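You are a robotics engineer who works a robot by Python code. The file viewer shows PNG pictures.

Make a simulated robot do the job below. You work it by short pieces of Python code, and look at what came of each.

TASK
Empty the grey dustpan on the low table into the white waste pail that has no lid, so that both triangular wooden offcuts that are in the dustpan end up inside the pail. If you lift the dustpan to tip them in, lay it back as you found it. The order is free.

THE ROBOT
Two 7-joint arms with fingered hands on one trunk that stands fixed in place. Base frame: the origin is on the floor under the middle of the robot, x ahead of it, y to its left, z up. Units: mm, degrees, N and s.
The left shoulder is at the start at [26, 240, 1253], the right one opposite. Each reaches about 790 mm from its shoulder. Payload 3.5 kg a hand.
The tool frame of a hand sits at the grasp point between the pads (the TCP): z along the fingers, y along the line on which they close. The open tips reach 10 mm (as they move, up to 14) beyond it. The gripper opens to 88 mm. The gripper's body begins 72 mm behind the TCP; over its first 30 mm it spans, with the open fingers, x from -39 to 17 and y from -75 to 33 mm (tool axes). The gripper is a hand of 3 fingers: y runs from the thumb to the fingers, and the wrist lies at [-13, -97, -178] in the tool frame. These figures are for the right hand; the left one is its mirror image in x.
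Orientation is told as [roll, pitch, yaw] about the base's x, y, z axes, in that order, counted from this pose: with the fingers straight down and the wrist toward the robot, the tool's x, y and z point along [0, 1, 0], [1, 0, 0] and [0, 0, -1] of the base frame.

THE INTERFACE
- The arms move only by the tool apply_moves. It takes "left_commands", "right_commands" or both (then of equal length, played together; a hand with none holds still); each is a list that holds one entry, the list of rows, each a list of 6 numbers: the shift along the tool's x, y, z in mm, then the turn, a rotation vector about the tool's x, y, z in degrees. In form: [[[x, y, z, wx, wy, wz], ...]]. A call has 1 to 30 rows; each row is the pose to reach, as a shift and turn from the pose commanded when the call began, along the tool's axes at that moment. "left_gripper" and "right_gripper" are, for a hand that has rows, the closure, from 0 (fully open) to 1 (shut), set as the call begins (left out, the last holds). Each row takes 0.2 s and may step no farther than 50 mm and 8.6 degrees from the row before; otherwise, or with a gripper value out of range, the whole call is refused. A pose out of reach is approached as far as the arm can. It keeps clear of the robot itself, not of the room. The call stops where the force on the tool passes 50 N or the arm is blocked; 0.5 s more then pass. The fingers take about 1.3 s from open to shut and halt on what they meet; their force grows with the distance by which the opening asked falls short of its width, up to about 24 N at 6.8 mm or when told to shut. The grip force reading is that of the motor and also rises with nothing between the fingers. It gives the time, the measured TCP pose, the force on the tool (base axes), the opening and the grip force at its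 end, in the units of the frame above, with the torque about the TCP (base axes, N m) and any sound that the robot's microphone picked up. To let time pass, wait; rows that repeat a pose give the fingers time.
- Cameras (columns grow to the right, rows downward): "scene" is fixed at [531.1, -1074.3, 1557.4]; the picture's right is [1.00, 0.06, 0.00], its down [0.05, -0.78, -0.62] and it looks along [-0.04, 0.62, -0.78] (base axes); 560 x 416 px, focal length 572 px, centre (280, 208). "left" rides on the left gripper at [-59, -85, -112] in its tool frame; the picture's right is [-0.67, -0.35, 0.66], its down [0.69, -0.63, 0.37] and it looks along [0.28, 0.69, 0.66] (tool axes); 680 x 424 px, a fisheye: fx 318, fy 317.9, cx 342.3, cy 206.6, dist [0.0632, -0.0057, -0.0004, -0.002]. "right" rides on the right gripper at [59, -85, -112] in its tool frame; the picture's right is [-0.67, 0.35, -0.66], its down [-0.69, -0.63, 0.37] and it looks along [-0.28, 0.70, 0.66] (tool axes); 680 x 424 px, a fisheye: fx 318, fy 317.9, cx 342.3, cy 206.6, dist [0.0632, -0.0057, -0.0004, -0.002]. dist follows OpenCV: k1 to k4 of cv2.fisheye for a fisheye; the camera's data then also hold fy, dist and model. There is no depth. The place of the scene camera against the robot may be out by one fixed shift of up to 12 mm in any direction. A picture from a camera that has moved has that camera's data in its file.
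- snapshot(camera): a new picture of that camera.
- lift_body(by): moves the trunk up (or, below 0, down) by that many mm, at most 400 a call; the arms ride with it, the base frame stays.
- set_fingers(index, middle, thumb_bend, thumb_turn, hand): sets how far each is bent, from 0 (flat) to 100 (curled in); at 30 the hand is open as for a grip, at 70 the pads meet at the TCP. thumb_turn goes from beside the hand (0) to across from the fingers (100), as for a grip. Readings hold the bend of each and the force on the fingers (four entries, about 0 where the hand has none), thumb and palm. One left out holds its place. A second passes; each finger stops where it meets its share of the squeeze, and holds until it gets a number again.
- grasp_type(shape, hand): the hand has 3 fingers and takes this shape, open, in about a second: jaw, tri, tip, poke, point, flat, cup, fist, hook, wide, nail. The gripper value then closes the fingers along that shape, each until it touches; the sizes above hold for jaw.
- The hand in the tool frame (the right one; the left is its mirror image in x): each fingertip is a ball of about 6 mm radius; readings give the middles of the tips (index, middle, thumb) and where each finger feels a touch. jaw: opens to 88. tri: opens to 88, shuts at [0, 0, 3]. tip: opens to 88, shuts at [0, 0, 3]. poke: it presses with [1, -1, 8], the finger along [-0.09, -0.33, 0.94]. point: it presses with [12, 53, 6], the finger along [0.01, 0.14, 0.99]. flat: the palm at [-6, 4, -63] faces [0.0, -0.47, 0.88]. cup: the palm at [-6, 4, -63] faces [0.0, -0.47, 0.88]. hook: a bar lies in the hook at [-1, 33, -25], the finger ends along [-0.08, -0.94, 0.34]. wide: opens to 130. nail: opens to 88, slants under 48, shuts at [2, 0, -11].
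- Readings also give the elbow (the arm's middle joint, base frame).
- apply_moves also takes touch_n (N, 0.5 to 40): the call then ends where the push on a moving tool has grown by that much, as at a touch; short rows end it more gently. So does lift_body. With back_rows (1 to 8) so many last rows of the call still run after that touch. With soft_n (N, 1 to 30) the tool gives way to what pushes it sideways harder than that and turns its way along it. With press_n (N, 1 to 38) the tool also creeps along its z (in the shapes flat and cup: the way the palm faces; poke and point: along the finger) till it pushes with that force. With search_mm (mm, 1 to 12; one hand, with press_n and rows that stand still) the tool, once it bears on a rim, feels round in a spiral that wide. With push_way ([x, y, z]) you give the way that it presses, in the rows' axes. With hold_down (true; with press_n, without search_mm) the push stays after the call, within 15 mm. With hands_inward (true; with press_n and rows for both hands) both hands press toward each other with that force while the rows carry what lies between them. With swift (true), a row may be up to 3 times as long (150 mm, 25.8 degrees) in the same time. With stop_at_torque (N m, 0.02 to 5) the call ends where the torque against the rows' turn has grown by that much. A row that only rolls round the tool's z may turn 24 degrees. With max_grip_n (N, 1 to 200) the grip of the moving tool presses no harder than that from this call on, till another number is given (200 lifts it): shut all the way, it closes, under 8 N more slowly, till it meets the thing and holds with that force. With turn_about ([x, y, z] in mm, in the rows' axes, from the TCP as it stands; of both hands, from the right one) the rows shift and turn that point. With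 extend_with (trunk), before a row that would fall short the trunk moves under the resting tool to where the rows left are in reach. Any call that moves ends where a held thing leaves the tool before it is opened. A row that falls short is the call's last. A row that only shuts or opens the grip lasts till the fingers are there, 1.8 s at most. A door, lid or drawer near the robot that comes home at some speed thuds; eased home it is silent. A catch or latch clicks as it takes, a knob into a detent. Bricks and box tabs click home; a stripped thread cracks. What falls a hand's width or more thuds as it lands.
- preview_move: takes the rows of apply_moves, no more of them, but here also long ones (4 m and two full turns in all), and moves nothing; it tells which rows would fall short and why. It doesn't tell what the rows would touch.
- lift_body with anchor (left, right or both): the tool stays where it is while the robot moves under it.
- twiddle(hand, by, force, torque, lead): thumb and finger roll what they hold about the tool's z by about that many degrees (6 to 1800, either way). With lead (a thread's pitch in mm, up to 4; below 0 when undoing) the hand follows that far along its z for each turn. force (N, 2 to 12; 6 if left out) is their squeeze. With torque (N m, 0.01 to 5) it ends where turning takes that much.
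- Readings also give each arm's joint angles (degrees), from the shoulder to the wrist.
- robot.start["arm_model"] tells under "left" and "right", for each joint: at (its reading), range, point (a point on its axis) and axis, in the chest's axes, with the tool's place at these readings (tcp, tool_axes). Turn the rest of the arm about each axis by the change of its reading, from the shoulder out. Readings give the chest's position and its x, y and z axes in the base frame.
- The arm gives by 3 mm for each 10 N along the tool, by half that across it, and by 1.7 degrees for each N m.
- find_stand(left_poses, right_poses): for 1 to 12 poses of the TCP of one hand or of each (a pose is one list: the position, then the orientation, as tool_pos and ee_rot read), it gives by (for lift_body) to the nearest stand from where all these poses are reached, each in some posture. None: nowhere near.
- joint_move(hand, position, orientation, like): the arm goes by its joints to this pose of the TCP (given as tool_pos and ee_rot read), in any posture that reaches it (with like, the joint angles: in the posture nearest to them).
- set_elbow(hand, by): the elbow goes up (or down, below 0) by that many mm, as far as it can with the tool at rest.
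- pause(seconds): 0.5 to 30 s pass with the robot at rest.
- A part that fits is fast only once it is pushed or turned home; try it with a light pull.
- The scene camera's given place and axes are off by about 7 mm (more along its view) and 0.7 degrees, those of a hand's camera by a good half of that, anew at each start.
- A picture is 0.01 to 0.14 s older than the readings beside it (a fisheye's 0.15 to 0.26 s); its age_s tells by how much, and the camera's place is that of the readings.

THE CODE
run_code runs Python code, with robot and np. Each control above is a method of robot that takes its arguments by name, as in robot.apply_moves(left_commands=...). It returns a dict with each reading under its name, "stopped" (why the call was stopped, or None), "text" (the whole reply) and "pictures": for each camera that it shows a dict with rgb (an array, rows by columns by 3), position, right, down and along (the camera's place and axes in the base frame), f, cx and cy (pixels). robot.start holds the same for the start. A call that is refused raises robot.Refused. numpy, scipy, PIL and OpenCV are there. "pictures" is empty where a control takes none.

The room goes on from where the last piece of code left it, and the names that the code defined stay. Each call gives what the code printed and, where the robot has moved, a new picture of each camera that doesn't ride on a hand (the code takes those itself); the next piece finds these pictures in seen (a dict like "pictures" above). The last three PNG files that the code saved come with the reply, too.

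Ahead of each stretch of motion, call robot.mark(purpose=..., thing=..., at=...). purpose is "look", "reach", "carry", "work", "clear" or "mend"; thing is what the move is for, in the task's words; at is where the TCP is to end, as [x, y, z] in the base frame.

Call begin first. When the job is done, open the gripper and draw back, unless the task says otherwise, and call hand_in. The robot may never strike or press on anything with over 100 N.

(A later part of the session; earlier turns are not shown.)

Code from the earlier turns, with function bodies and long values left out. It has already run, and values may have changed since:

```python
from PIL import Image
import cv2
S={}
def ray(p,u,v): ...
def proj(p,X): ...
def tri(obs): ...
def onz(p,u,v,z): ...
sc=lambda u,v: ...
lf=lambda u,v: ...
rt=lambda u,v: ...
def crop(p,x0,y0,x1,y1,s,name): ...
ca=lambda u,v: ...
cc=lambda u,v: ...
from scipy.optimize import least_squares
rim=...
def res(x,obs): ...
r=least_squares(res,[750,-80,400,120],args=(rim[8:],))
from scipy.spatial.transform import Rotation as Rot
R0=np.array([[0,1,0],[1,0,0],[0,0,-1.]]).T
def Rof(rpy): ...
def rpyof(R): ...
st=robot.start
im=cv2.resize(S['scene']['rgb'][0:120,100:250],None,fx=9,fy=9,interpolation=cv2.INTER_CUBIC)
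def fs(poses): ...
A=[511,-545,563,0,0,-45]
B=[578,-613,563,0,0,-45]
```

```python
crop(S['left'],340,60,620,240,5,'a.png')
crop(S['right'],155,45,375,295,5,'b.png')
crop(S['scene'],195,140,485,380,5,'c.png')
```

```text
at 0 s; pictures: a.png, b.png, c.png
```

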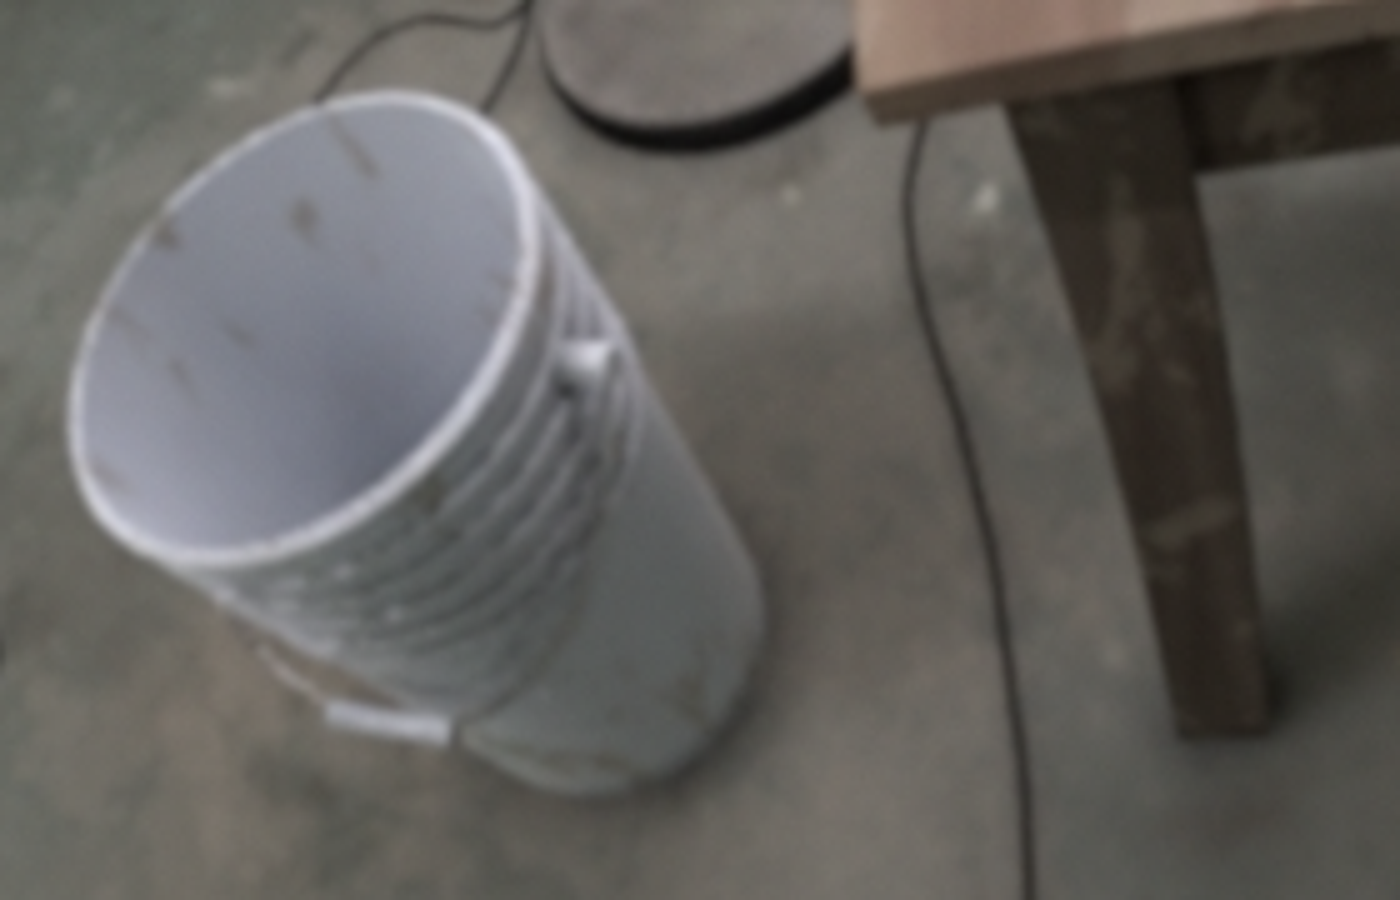

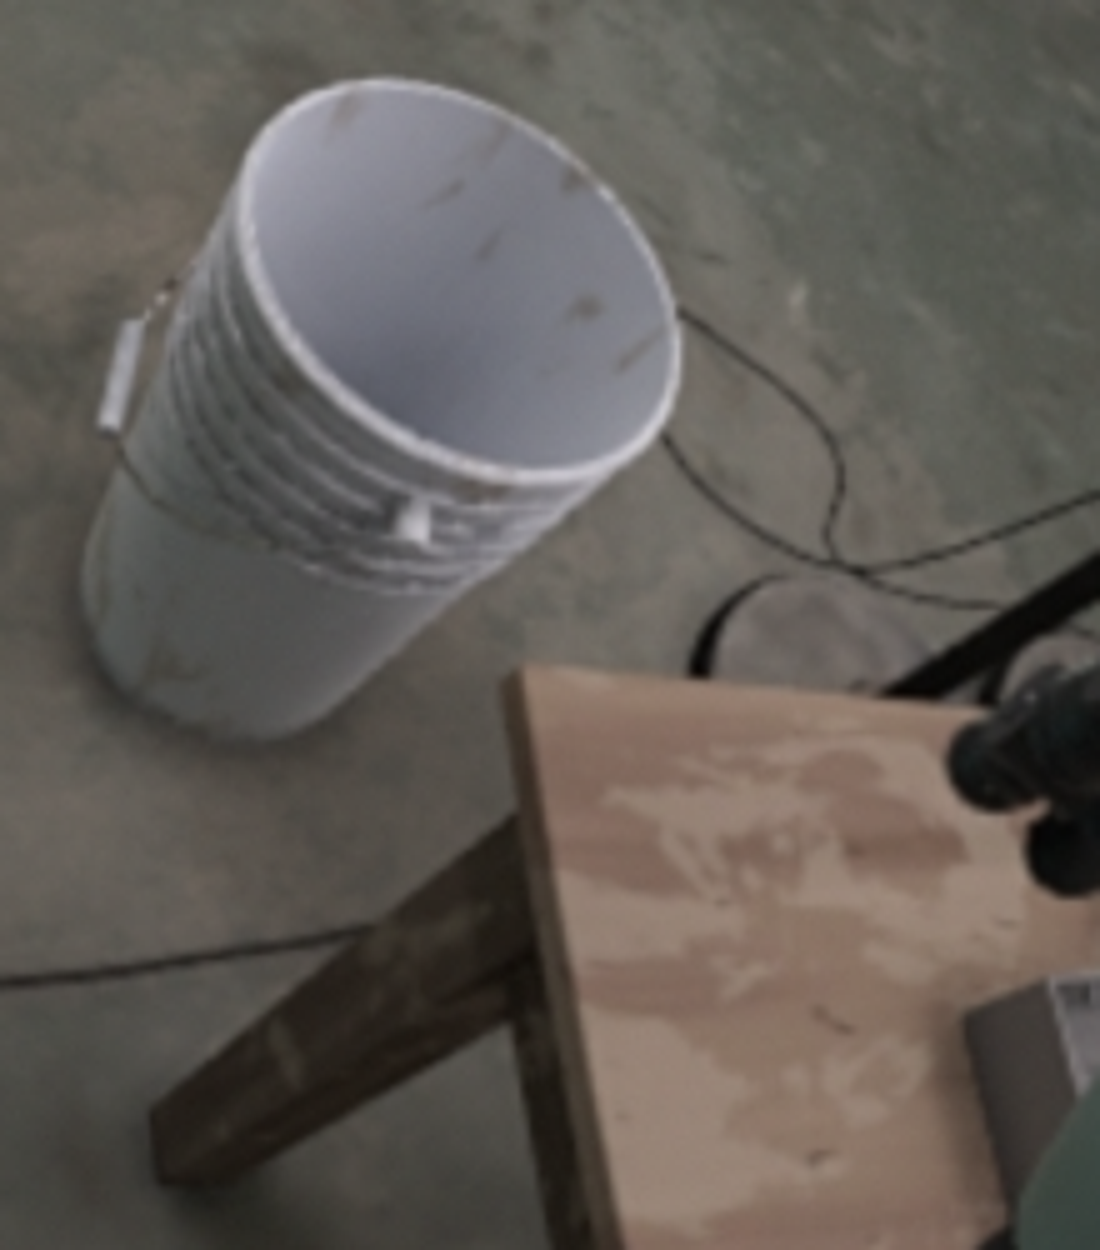

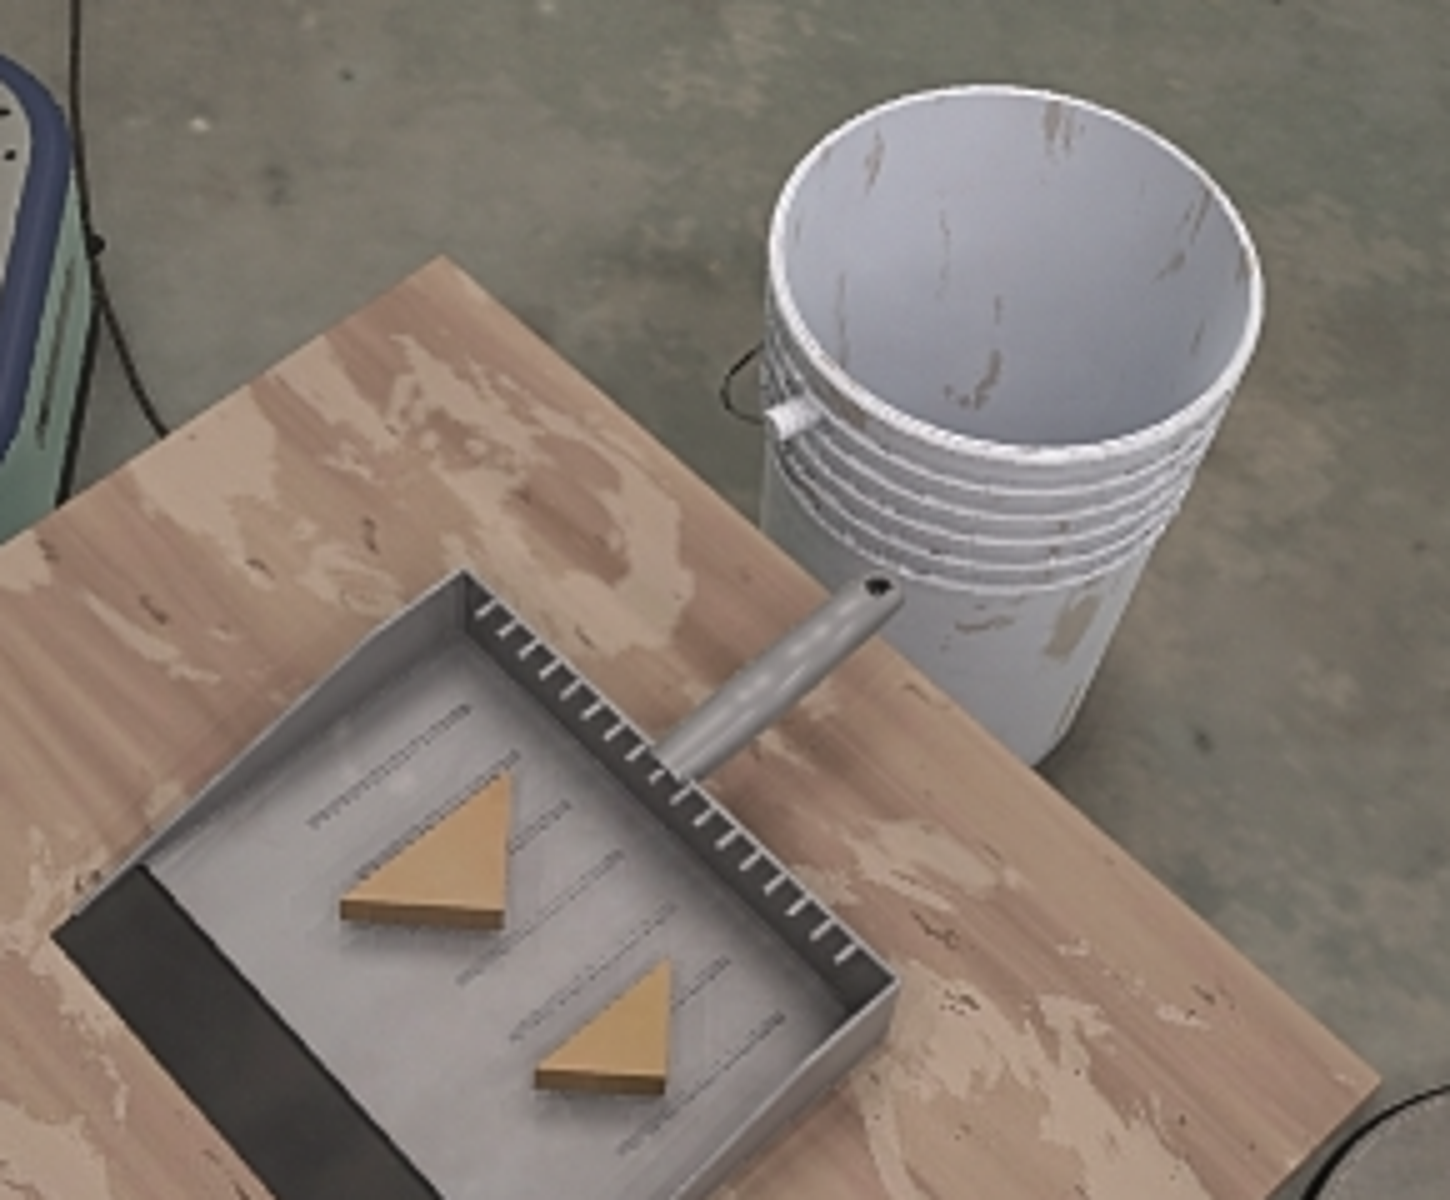

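```python
L5=lambda u,v:(S['left'],340+(u+.5)/5-.5,60+(v+.5)/5-.5)
R5=lambda u,v:(S['right'],155+(u+.5)/5-.5,45+(v+.5)/5-.5)
C5=lambda u,v:(S['scene'],195+(u+.5)/5-.5,140+(v+.5)/5-.5)
C9=lambda u,v:(S['scene'],100+(u+.5)/9-.5,0+(v+.5)/9-.5)
R6=lambda u,v:(S['right'],330+(u+.5)/6-.5,170+(v+.5)/6-.5)
for c in S: S[c]['name']=c
def corr(p,x):
    # x: shift(3) and rotvec deg(3) in camera axes
    M=np.c_[p['right'],p['down'],p['along']]
    q=dict(p); q['position']=p['position']+M@x[:3]
    M2=M@Rot.from_rotvec(np.radians(x[3:])).as_matrix()
    q['right'],q['down'],q['along']=M2.T
    return q
pts={'tc':[C5(443,254),L5(866,97),R5(525,664)],
 'pc':[ca(650,133),R6(212,427)],
 'lip':[ca(72,645),R6(272,1143)],
 'lug':[C5(775,424),L5(605,352),R5(412,528)],
 'spot':[C5(1175,263),L5(303,217),R5(585,307)],
 'knot':[C5(369,532),R5(832,1020)],
 'knot2':[C5(258,566),R5(820,1157)],
 'g1':[L5(328,712),R5(133,322)],'g2':[L5(450,732),R5(108,430)],
}
def tips(h,st): return np.array(st[h+'_tool_pos'])+np.array(st[h+'_fingertips'])@Rof(st[h+'_ee_rot']).T
TL,TR=tips('left',st),tips('right',st)
known=[(TL[2],C9(712,440)),(TL[0],C9(1105,470)),(TR[2],C9(178,832)),(TR[1],C9(650,895)),
 (TR[0],R6(135,170)),(TR[1],R6(235,272)),(TL[0],lf(660,381)),(TL[1],lf(628,415)),(TL[2],rt(30,76))]
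for X,(p,u,v) in known: print(p['name'],proj(p,X)[0]-[u,v])
rim=[cc(*q) for q in [(430,91),(142,310),(816,370),(530,601),(280,525),(700,555),(700,185),(250,153)]]+[L5(*q) for q in [(76,420),(390,97),(531,240),(215,557),(420,465),(175,213),(490,130),(110,515)]]+[R5(*q) for q in [(385,84),(246,200),(675,350),(535,475),(330,390),(590,178),(630,450)]]
base=[L5(*q) for q in [(600,797),(700,750),(765,620),(520,775)]]+[R5(*q) for q in [(250,742),(130,690),(84,590),(190,730)]]
names=['scene','left','right']
def resB(x):
    cam={n:corr(S[n],x[6*i:6*i+6]) for i,n in enumerate(names)}
    r=[]
    r+=list(x[0:6]/[6,6,8,.5,.5,.5])+list(x[6:12]/[3,3,4,.3,.3,.3])+list(x[12:18]/[3,3,4,.3,.3,.3])
    c=x[18:23]
    for p,u,v in rim: r.append((np.linalg.norm(onz(cam[p['name']],u,v,c[2])[:2]-c[:2])-c[3])/2)
    for p,u,v in base: r.append((np.linalg.norm(onz(cam[p['name']],u,v,3)[:2]-c[:2])-c[4])/4)
    for i,(k,ob) in enumerate(pts.items()):
        X=x[23+3*i:26+3*i]
        for p,u,v in ob: r+=list((proj(cam[p['name']],X)[0]-[u,v])/.7)
    for X,(p,u,v) in known: r+=list((proj(cam[p['name']],X)[0]-[u,v])/(1 if p['name']=='scene' else 2))
    return np.array(r)
x0=np.r_[np.zeros(18),779,-75,393,126,110,np.concatenate([tri(o)[0] for o in pts.values()])]
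r=least_squares(resB,x0,loss='soft_l1');x=r.x
np.set_printoptions(precision=2)
print(x[:18].reshape(3,6),x[18:23],dict(zip(pts,x[23:].reshape(-1,3))));print(r.fun)
CX={n:x[6*i:6*i+6] for i,n in enumerate(names)}
```

```text
scene [-2.3  1.6]
scene [-2.1  1.9]
scene [-2.3  2.5]
scene [-2.8  2.2]
right [ 3.8 -0.6]
right [ 2.6 -1.1]
left [-0.7  4.1]
left [0.8 3.8]
right [ 9.4 -2.1]
[[-1.09  3.4  -0.41 -0.02 -0.14 -0.12]
 [ 0.31  1.14  3.02 -0.37 -0.17  0.04]
 [ 1.49 -2.06  3.17 -0.48  0.25  0.27]] [776.74 -76.15 391.89 126.48 100.46] {'tc': array([ 480.07, -226.72,  552.5 ]), 'pc': array([ 501.63, -432.15,  599.88]), 'lip': array([ 351.76, -580.67,  553.85]), 'lug': array([ 652.81, -158.83,  354.49]), 'spot': array([ 862.11, -120.2 ,  359.87]), 'knot': array([ 458.51, -384.91,  554.25]), 'knot2': array([ 413.14, -404.88,  553.57]), 'g1': array([728.13,  57.71, 220.66]), 'g2': array([663.95,  13.93, 219.69])}
[-0.18  0.57 -0.05 -0.04 -0.28 -0.23  0.1   0.38  0.75 -1.22 -0.57  0.14
  0.5  -0.69  0.79 -1.58  0.84  0.91  0.24  0.31  0.26 -0.06 -1.07 -0.55
 -1.48 -2.55  0.97  1.26 -0.42 -0.01  0.22 -1.03  0.73  0.2   0.33 -0.2
 -0.06 -0.29  1.58  0.12  0.14  0.34 -0.41  0.68  0.25  0.22 -0.61 -0.13
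 -0.33 -0.01  0.16  0.01 -0.21 -0.28 -0.11  0.13 -0.11 -0.02  0.15  0.21
 -0.07 -0.01  0.21  0.57 -2.14 -0.    1.14  1.72  2.68 -0.61 31.51 -0.28
 -0.49 -0.43 -2.76 -0.02  0.01  0.   -0.02  0.03 -0.02 -0.    0.03  0.
  0.    0.   -0.    0.14  0.14  0.15 -0.15 -0.05 -0.21  0.12  0.12  0.05
  0.33 -0.55  0.    0.    0.08 -0.43 -0.09 -0.25 -0.08  0.39 -0.02  0.76
 -0.66]
at 0 s; pictures: none, as the robot has not moved
```

```python
for x_ in [720,740,760]:
  for pit in [-15,-30,-45]:
    out=[]
    for pz in [440,470,500,530,560]:
        out.append((pz,fs([[x_,-90,pz,0,pit,10]])[4:]))
    print(x_,pit,out)
SC=corr(S['scene'],CX['scene'])
ca2=lambda u,v:(SC,195+(u+.5)/7-.5,235+(v+.5)/7-.5)
for n,pp in dict(A=[(477,596),(707,606),(718,408)],B=[(749,832),(932,840),(940,675)]).items():
    P=np.array([onz(*ca2(*q),572) for q in pp]);print(n,P)
for q in [(477,624),(705,636),(749,859),(930,868)]:print(onz(*ca2(*q),557))
```

```text
720 -15 [(440, 'None'), (470, '-300.0'), (500, '-300.0'), (530, '-300.0'), (560, '-300.0')]
720 -30 [(440, 'None'), (470, '-300.0'), (500, '-300.0'), (530, '-300.0'), (560, '-300.0')]
720 -45 [(440, 'None'), (470, '-300.0'), (500, '-300.0'), (530, '-300.0'), (560, '-300.0')]
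740 -15 [(440, 'None'), (470, 'None'), (500, '-300.0'), (530, '-300.0'), (560, '-300.0')]
740 -30 [(440, 'None'), (470, '-300.0'), (500, '-300.0'), (530, '-300.0'), (560, '-300.0')]
740 -45 [(440, 'None'), (470, 'None'), (500, '-300.0'), (530, '-300.0'), (560, '-300.0')]
760 -15 [(440, 'None'), (470, 'None'), (500, 'None'), (530, '-300.0'), (560, '-300.0')]
760 -30 [(440, 'None'), (470, 'None'), (500, '-300.0'), (530, '-300.0'), (560, '-300.0')]
760 -45 [(440, 'None'), (470, 'None'), (500, 'None'), (530, '-300.0'), (560, '-300.0')]
A [[ 462.51 -567.88  572.  ]
 [ 525.11 -566.73  572.  ]
 [ 525.14 -505.07  572.  ]]
B [[ 539.32 -631.22  572.  ]
 [ 587.09 -630.27  572.  ]
 [ 588.54 -583.02  572.  ]]
[ 462.21 -568.61  557.  ]
[ 524.94 -568.07  557.  ]
[ 539.78 -632.    557.  ]
[ 587.55 -631.34  557.  ]
at 0 s; pictures: scene
```

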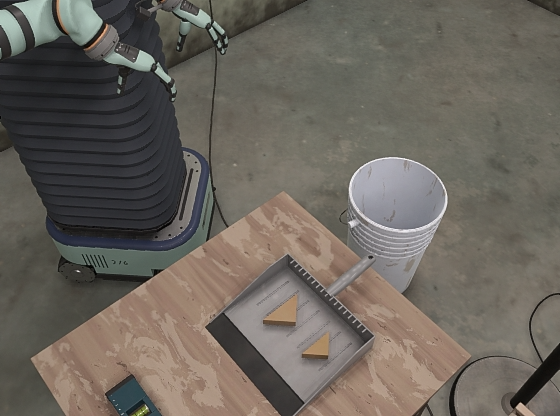

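```python
from scipy.spatial.transform import Slerp
from scipy.interpolate import CubicSpline, PchipInterpolator
cur=dict(robot.start)
def pose(): return np.array(cur['right_tool_pos'],float),Rof(cur['right_ee_rot'])
def rows_of(PR,base=None):
    p0,R0_=base or pose()
    return [list(map(float,np.r_[R0_.T@(p-p0),np.degrees(Rot.from_matrix(R0_.T@R).as_rotvec())])) for p,R in PR]
def path(wps,step=40,astep=6.5,n=None,base=None):
    # wps: [x,y,z,r,p,y] ; smooth curve from present pose, eased at both ends
    p0,R0_=base or pose()
    W=np.array([np.r_[p0,rpyof(R0_)]]+[np.array(w,float) for w in wps])
    d=np.r_[0,np.cumsum(np.maximum(np.linalg.norm(np.diff(W[:,:3],axis=0),axis=1),np.linalg.norm(np.diff(W[:,3:],axis=0),axis=1)*step/astep))]
    f=PchipInterpolator(d,W)
    for N in ([n] if n else range(2,31)):
        t=np.arange(1,N+1)/N
        tt=np.linspace(0,1,1001);v=np.minimum(1,np.minimum(tt+.03,1.03-tt)/min(.5,3/N));s=np.cumsum(v);s=(s-s[0])/(s[-1]-s[0])
        Q=f(np.interp(t,tt,s)*d[-1])
        PR=[(q[:3],Rof(q[3:])) for q in Q]
        al=[(p0,R0_)]+PR
        ms=max(np.linalg.norm(a[0]-b[0]) for a,b in zip(al,al[1:]));ma=max(np.degrees(Rot.from_matrix(a[1].T@b[1]).magnitude()) for a,b in zip(al,al[1:]))
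        if ms<=step and ma<=astep: break
    return PR
def show(r):
    global cur
    cur={**cur,**r}
    for k in ['stopped','time_s','right_tool_pos','right_ee_rot','right_wrist_force','right_torque','right_grip_width','right_grip_force','right_finger forces','right_fingertips','right_joint angles','right_elbow','left_tool_pos','chest position','trunk travel left (down, up)']:
        print(k,r.get(k))
    print([l for l in r['text'].split('\n') if 'sound' in l or 'touch' in l or 'short' in l])
PR=path([[505,-548,985,0,0,-45]],step=45)
print(len(PR))
print(robot.preview_move(right_commands=[rows_of(PR)])['text'])
```

```text
12
every row is in reach
right fingertips at the last pose, as now bent (base frame): [[544.0, -578.0, 986.0], [535.0, -588.0, 985.0], [470.0, -511.0, 987.0]]
at 0 s; pictures: scene
```

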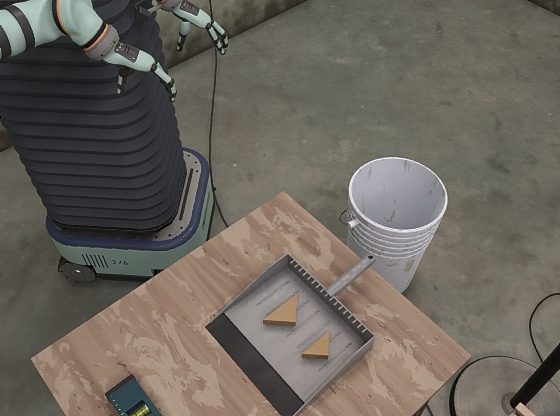

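```python
robot.mark(purpose='reach',thing='larger triangular wooden offcut',at=[508,-551,564])
r=robot.apply_moves(right_commands=[rows_of(PR)],right_gripper=0.22);show(r)
H=[]
def snap(name=None):
    p=robot.snapshot(camera='right')['pictures']['right'];p['name']='right';p['st']=dict(cur);H.append(p)
    if name: Image.fromarray(p['rgb']).resize((1360,848),Image.BICUBIC).save(name)
    return p
if r['stopped'] is None:
    snap('a.png')
    r=robot.lift_body(by=-325);show(r)
    snap('b.png')
```

```text
stopped None
time_s 3.6
right_tool_pos [507.1, -545.1, 986.0]
right_ee_rot [0.2, -0.2, -44.9]
right_wrist_force [-0.7, -0.7, 0.2]
right_torque [-0.03, -0.01, 0.03]
right_grip_width 69.2
right_grip_force 0.0
right_finger forces [0.0, 0.0, 0.0, 0.0, 0.0, 0.0]
right_fingertips [[5.2, 40.2, 1.8], [-9.4, 39.9, 3.3], [0.4, -41.0, 3.5]]
right_joint angles [25.6, 66.3, -16.2, 84.6, 63.4, -87.0, 82.8]
right_elbow [141.5, -503.1, 1152.7]
left_tool_pos [279.7, -9.7, 774.4]
chest position [-14.9, -0.8, 1254.1]
trunk travel left (down, up) [-328.0, 126.0]
[]
stopped None
time_s 6.5
right_tool_pos [505.0, -545.2, 798.8]
right_ee_rot [0.3, -0.3, -44.9]
right_wrist_force [0.1, 0.7, 0.0]
right_torque [-0.03, 0.02, -0.02]
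right_grip_width 69.2
right_grip_force 0.0
right_finger forces [0.0, 0.0, 0.1, 0.0, 0.0, 0.1]
right_fingertips [[5.2, 40.2, 1.8], [-9.4, 39.9, 3.3], [0.4, -41.0, 3.5]]
right_joint angles [14.6, 80.2, -1.9, 100.9, 70.2, -84.9, 90.9]
right_elbow [141.5, -534.2, 989.5]
left_tool_pos [279.4, -9.2, 584.1]
chest position [49.5, -1.6, 1054.8]
trunk travel left (down, up) [-137.0, 318.0]
["left hand out of reach, approached as far as the arm can: row 1 (row 1: the arm would meet the robot's body; short by 134.0 mm and 0.0 degrees)"]
at 7 s; pictures: scene, a.png, b.png
```

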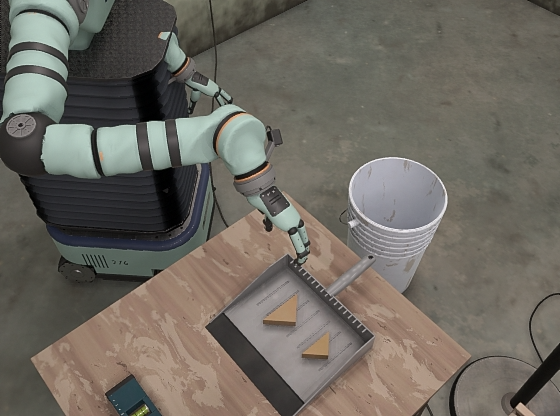

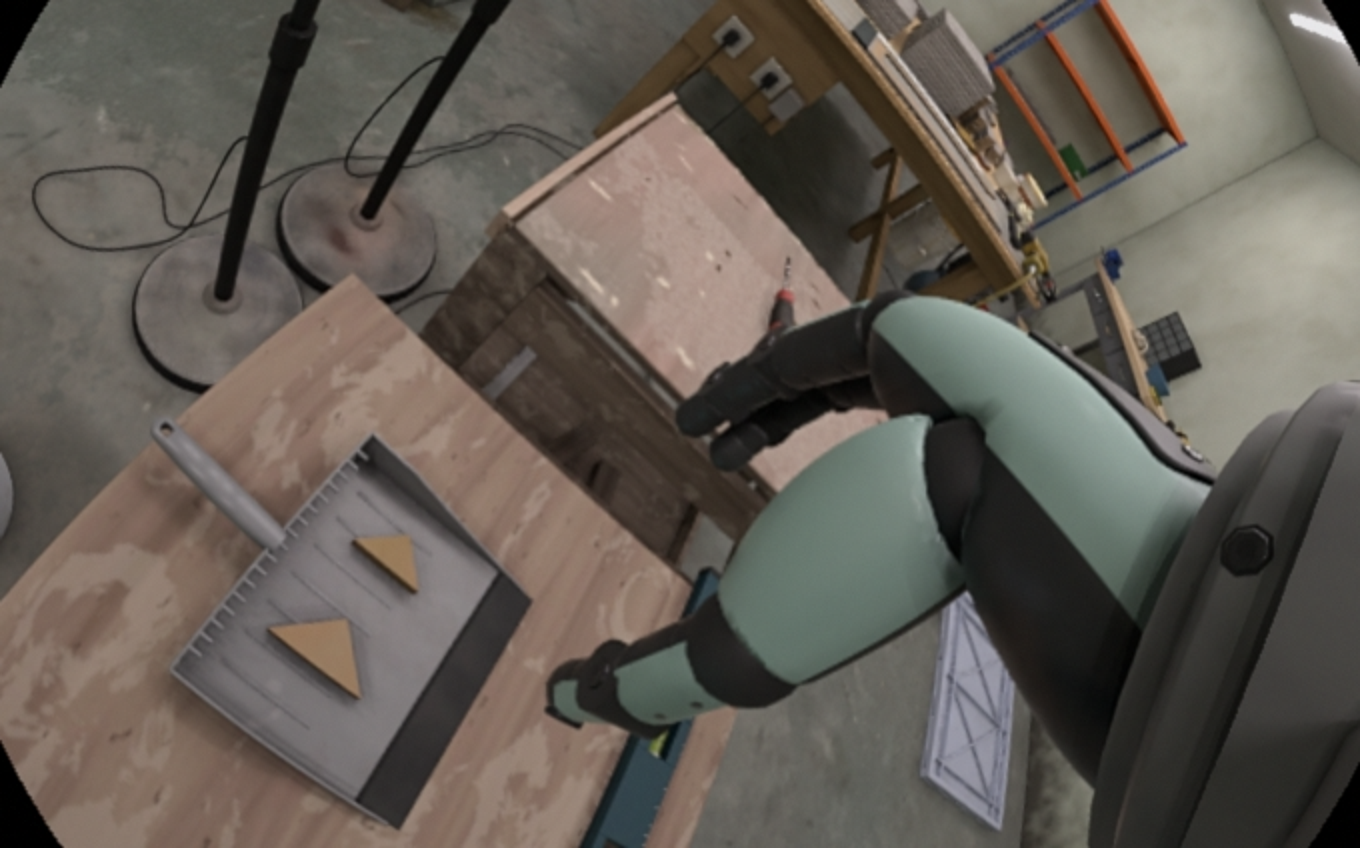

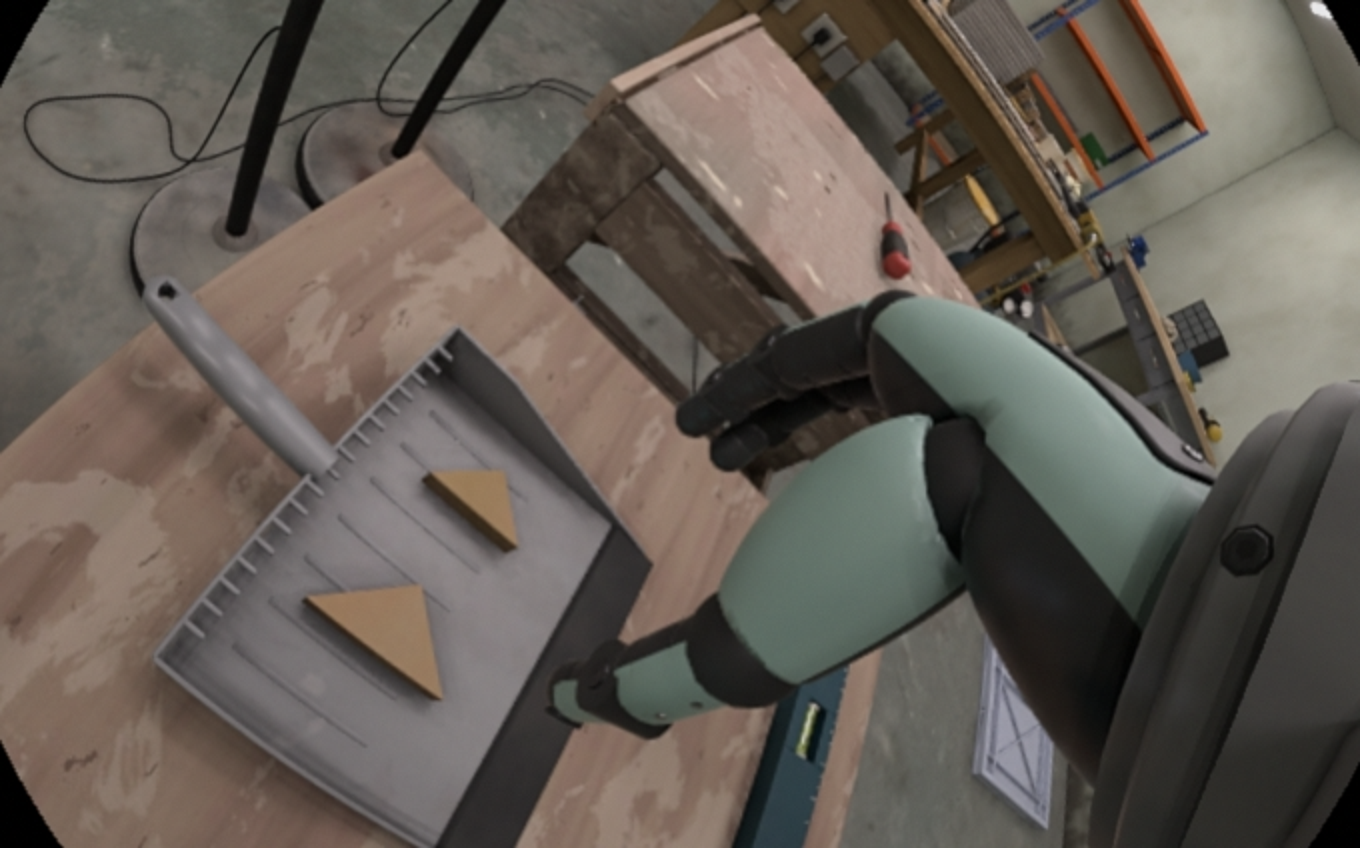

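```python
print(r['text'])
lb=(np.array(cur['left_tool_pos'],float),Rof(cur['left_ee_rot']))
for tgt in [[400,150,680,0,0,0],[380,200,720,0,0,0],[400,100,700,0,0,0]]:
    PRl=path([tgt],step=45,base=lb)
    print(tgt,len(PRl),robot.preview_move(left_commands=[rows_of(PRl,lb)])['text'])
p=robot.snapshot(camera='left')['pictures']['left'];Image.fromarray(p['rgb']).resize((1360,848),Image.BICUBIC).save('a.png')
crop(robot.snapshot(camera='scene')['pictures']['scene'],0,0,320,280,4,'b.png')
```

```text
time_s: 6.5
left_tool_pos: [279.4, -9.2, 584.1]
left_ee_rot: [0.2, -0.2, -0.1]
left_wrist_force: [-0.4, 0.3, -0.3]
left_torque: [0.0, 0.0, -0.01]
left_grip_width: 87.6
left_grip_force: 0.0
left_shape: jaw
left_bend: [30.0, 30.0, 30.0, 97.0]
left_finger forces: [0.0, 0.1, 0.1, 0.1, 0.0, 0.0]
left_fingertips: [[-4.9, 49.9, 2.2], [9.0, 49.9, 2.9], [-0.1, -49.9, 0.7]]
left_joint angles: [10.0, 11.0, -65.0, 111.5, -3.0, -102.7, 98.7]
left_elbow: [74.2, 270.1, 743.5]
left hand out of reach, approached as far as the arm can: row 1 (row 1: the arm would meet the robot's body; short by 134.0 mm and 0.0 degrees)
right_tool_pos: [505.0, -545.2, 798.8]
right_ee_rot: [0.3, -0.3, -44.9]
right_wrist_force: [0.1, 0.7, 0.0]
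right_torque: [-0.03, 0.02, -0.02]
right_grip_width: 69.2
right_grip_force: 0.0
right_shape: jaw
right_bend: [39.0, 39.0, 38.0, 99.0]
right_finger forces: [0.0, 0.0, 0.1, 0.0, 0.0, 0.1]
right_fingertips: [[5.2, 40.2, 1.8], [-9.4, 39.9, 3.3], [0.4, -41.0, 3.5]]
right_joint angles: [14.6, 80.2, -1.9, 100.9, 70.2, -84.9, 90.9]
right_elbow: [141.5, -534.2, 989.5]
trunk travel left (down, up): [-137.0, 318.0]
chest position: [49.5, -1.6, 1054.8]
chest axes: [[0.9653, 0.0004, -0.2613], [0.0, 1.0, 0.0016], [0.2613, -0.0015, 0.9653]]
[400, 150, 680, 0, 0, 0] 8 every row is in reach
left fingertips at the last pose, as now bent (base frame): [[449.0, 145.0, 677.0], [450.0, 159.0, 676.0], [350.0, 150.0, 679.0]]
[380, 200, 720, 0, 0, 0] 9 every row is in reach
left fingertips at the last pose, as now bent (base frame): [[429.0, 195.0, 717.0], [430.0, 209.0, 716.0], [330.0, 200.0, 719.0]]
[400, 100, 700, 0, 0, 0] 8 every row is in reach
left fingertips at the last pose, as now bent (base frame): [[449.0, 95.0, 698.0], [450.0, 109.0, 697.0], [350.0, 100.0, 699.0]]
at 7 s; pictures: scene, a.png, b.png
```

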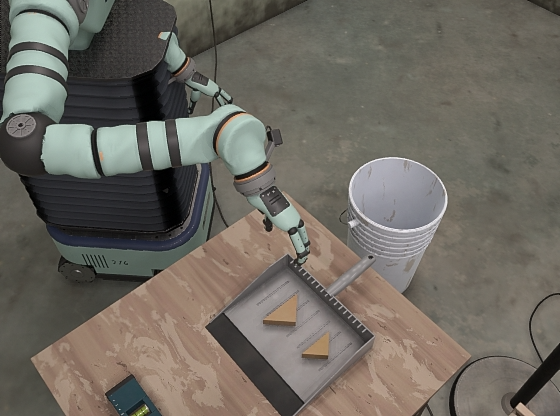

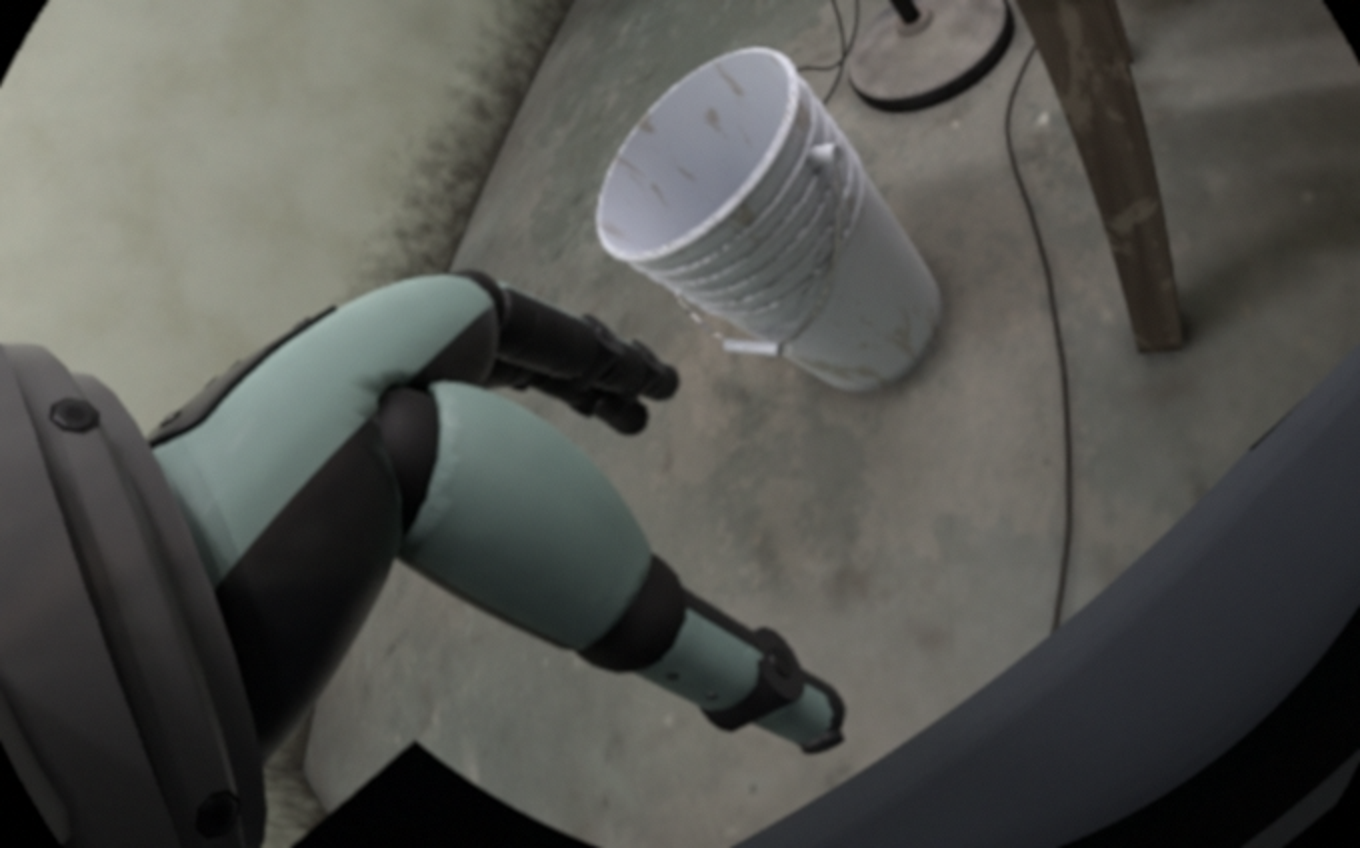

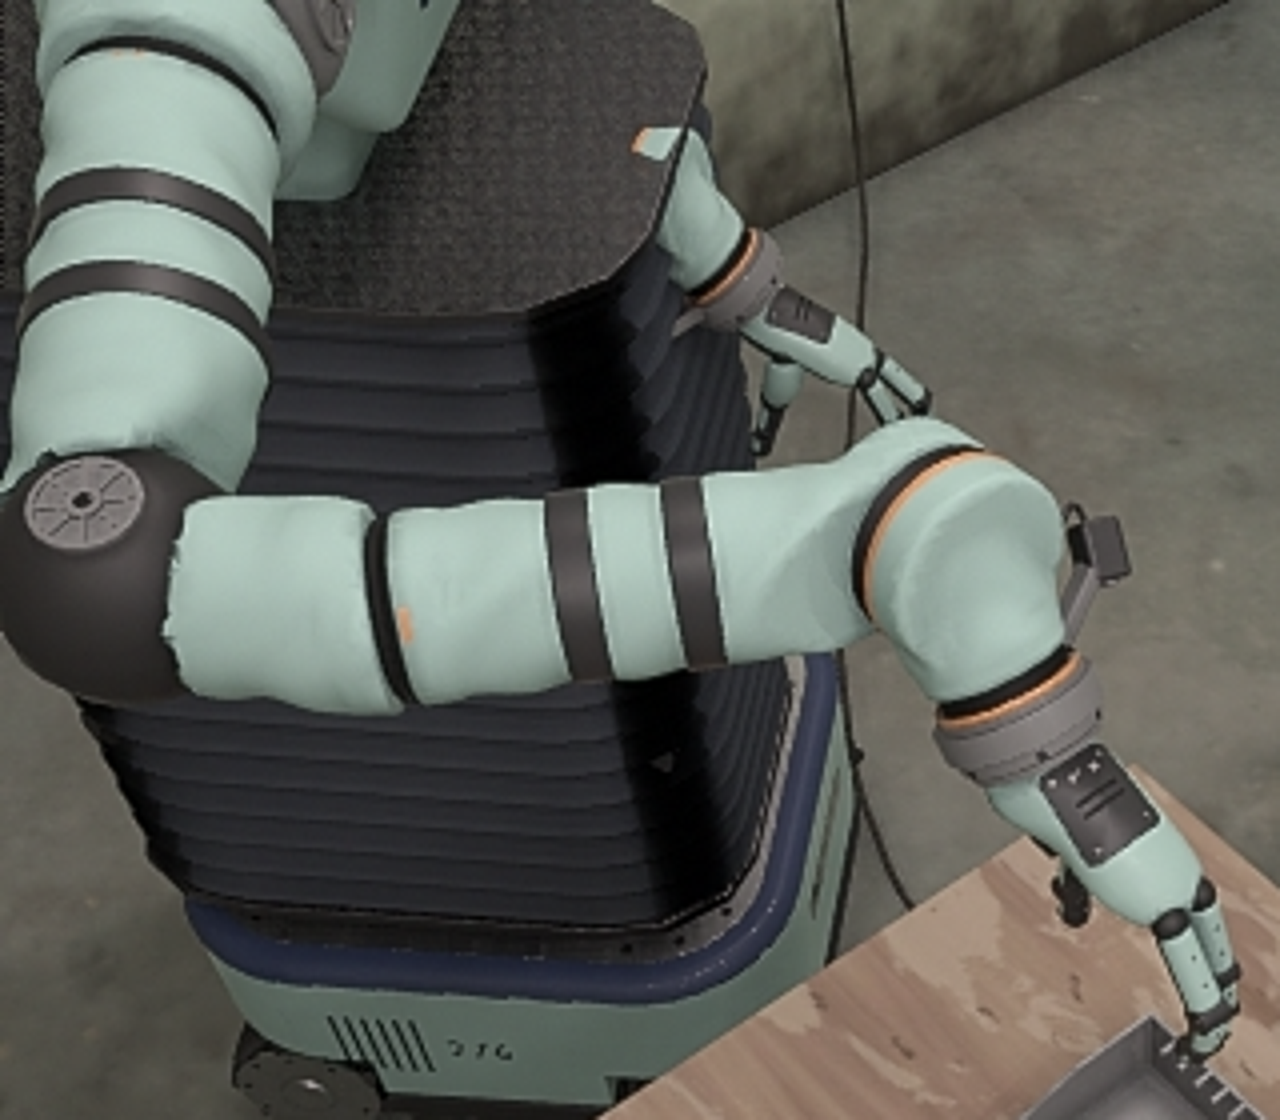

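```python
PRl=path([[430,190,690,0,0,0]],step=45,base=lb)
robot.mark(purpose='clear',thing='idle left hand, out of the way of the lowering trunk',at=[430,190,690])
r=robot.apply_moves(left_commands=[rows_of(PRl,lb)]);show(r);print(r['left_wrist_force'],r['left_elbow'])
if r['stopped'] is None:
    robot.mark(purpose='reach',thing='larger triangular wooden offcut',at=[508,-551,564])
    r=robot.lift_body(by=-135);show(r)
    snap('b.png')
```

```text
stopped None
time_s 9.3
right_tool_pos [506.3, -546.1, 797.6]
right_ee_rot [0.2, -0.1, -44.9]
right_wrist_force [-1.1, 0.2, -0.9]
right_torque [-0.03, 0.0, -0.01]
right_grip_width 69.2
right_grip_force 0.1
right_finger forces [0.0, 0.0, 0.1, 0.0, 0.0, 0.0]
right_fingertips [[5.2, 40.2, 1.8], [-9.4, 39.9, 3.3], [0.4, -41.0, 3.5]]
right_joint angles [14.4, 80.3, -1.7, 100.8, 70.3, -84.8, 90.8]
right_elbow [144.3, -535.2, 989.4]
left_tool_pos [431.2, 189.2, 687.4]
chest position [52.1, -0.6, 1051.7]
trunk travel left (down, up) [-137.0, 318.0]
[]
[-0.3, 0.9, -0.5] [145.0, 407.6, 793.7]
stopped None
time_s 11.5
right_tool_pos [504.7, -545.1, 662.9]
right_ee_rot [0.1, -0.2, -44.9]
right_wrist_force [0.2, 0.1, 0.1]
right_torque [-0.05, -0.02, 0.04]
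right_grip_width 69.2
right_grip_force 0.1
right_finger forces [0.1, 0.0, 0.1, 0.0, 0.0, 0.0]
right_fingertips [[5.2, 40.2, 1.8], [-9.4, 39.9, 3.3], [0.4, -41.0, 3.5]]
right_joint angles [-11.2, 82.1, 38.9, 114.8, 76.6, -86.7, 92.8]
right_elbow [141.4, -544.2, 846.0]
left_tool_pos [423.7, 189.3, 528.0]
chest position [125.8, -1.7, 887.0]
trunk travel left (down, up) [-2.0, 453.0]
[]
at 12 s; pictures: scene, b.png
```

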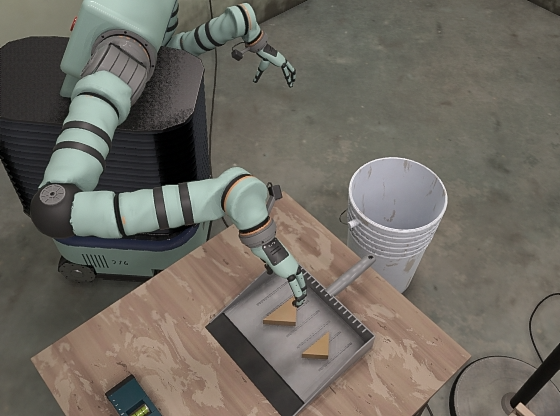

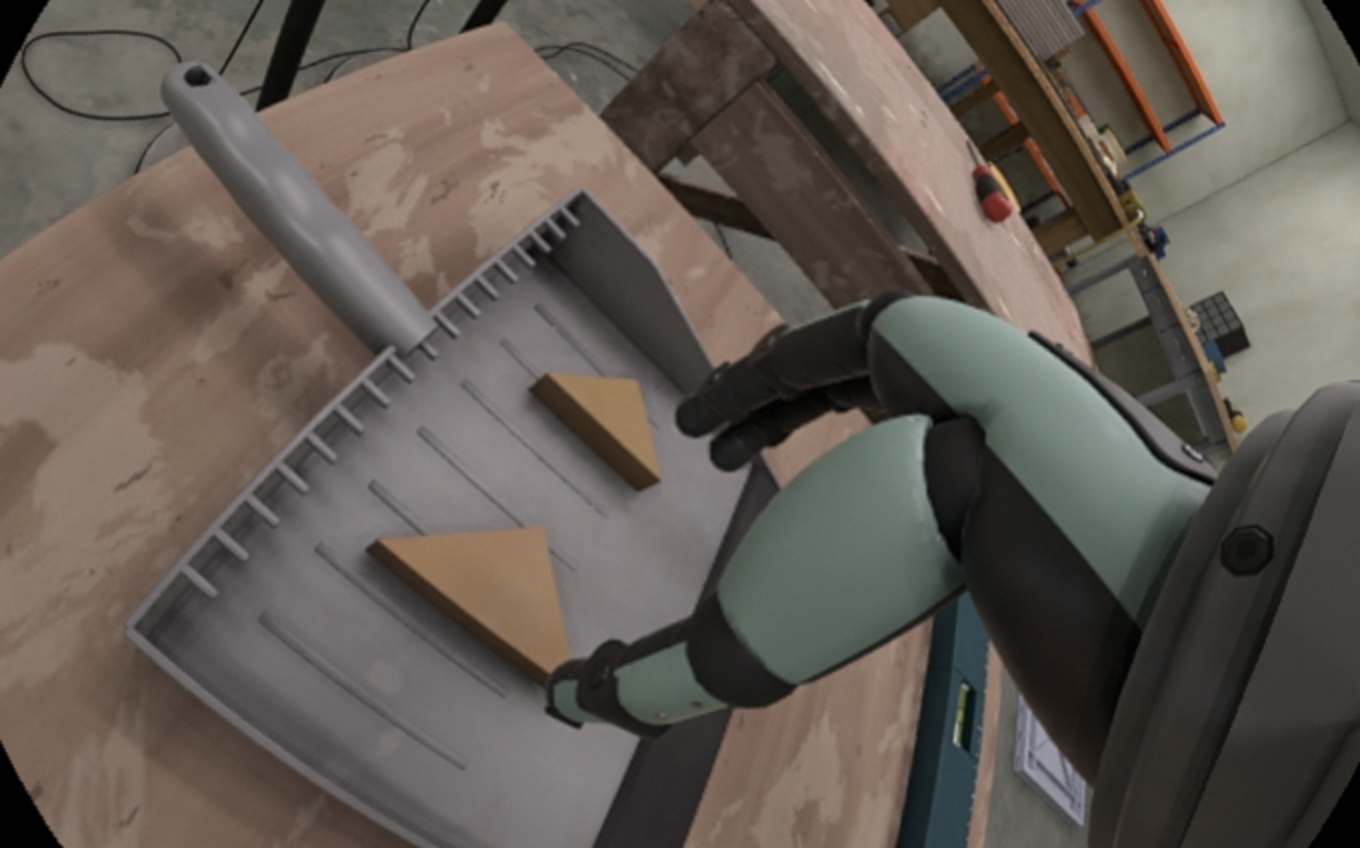

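```python
crop(H[0],120,250,230,360,9,'a.png')
crop(H[1],140,220,280,360,8,'b.png')
crop(H[2],170,170,380,360,6,'c.png')
```

```text
at 12 s; pictures: a.png, b.png, c.png
```

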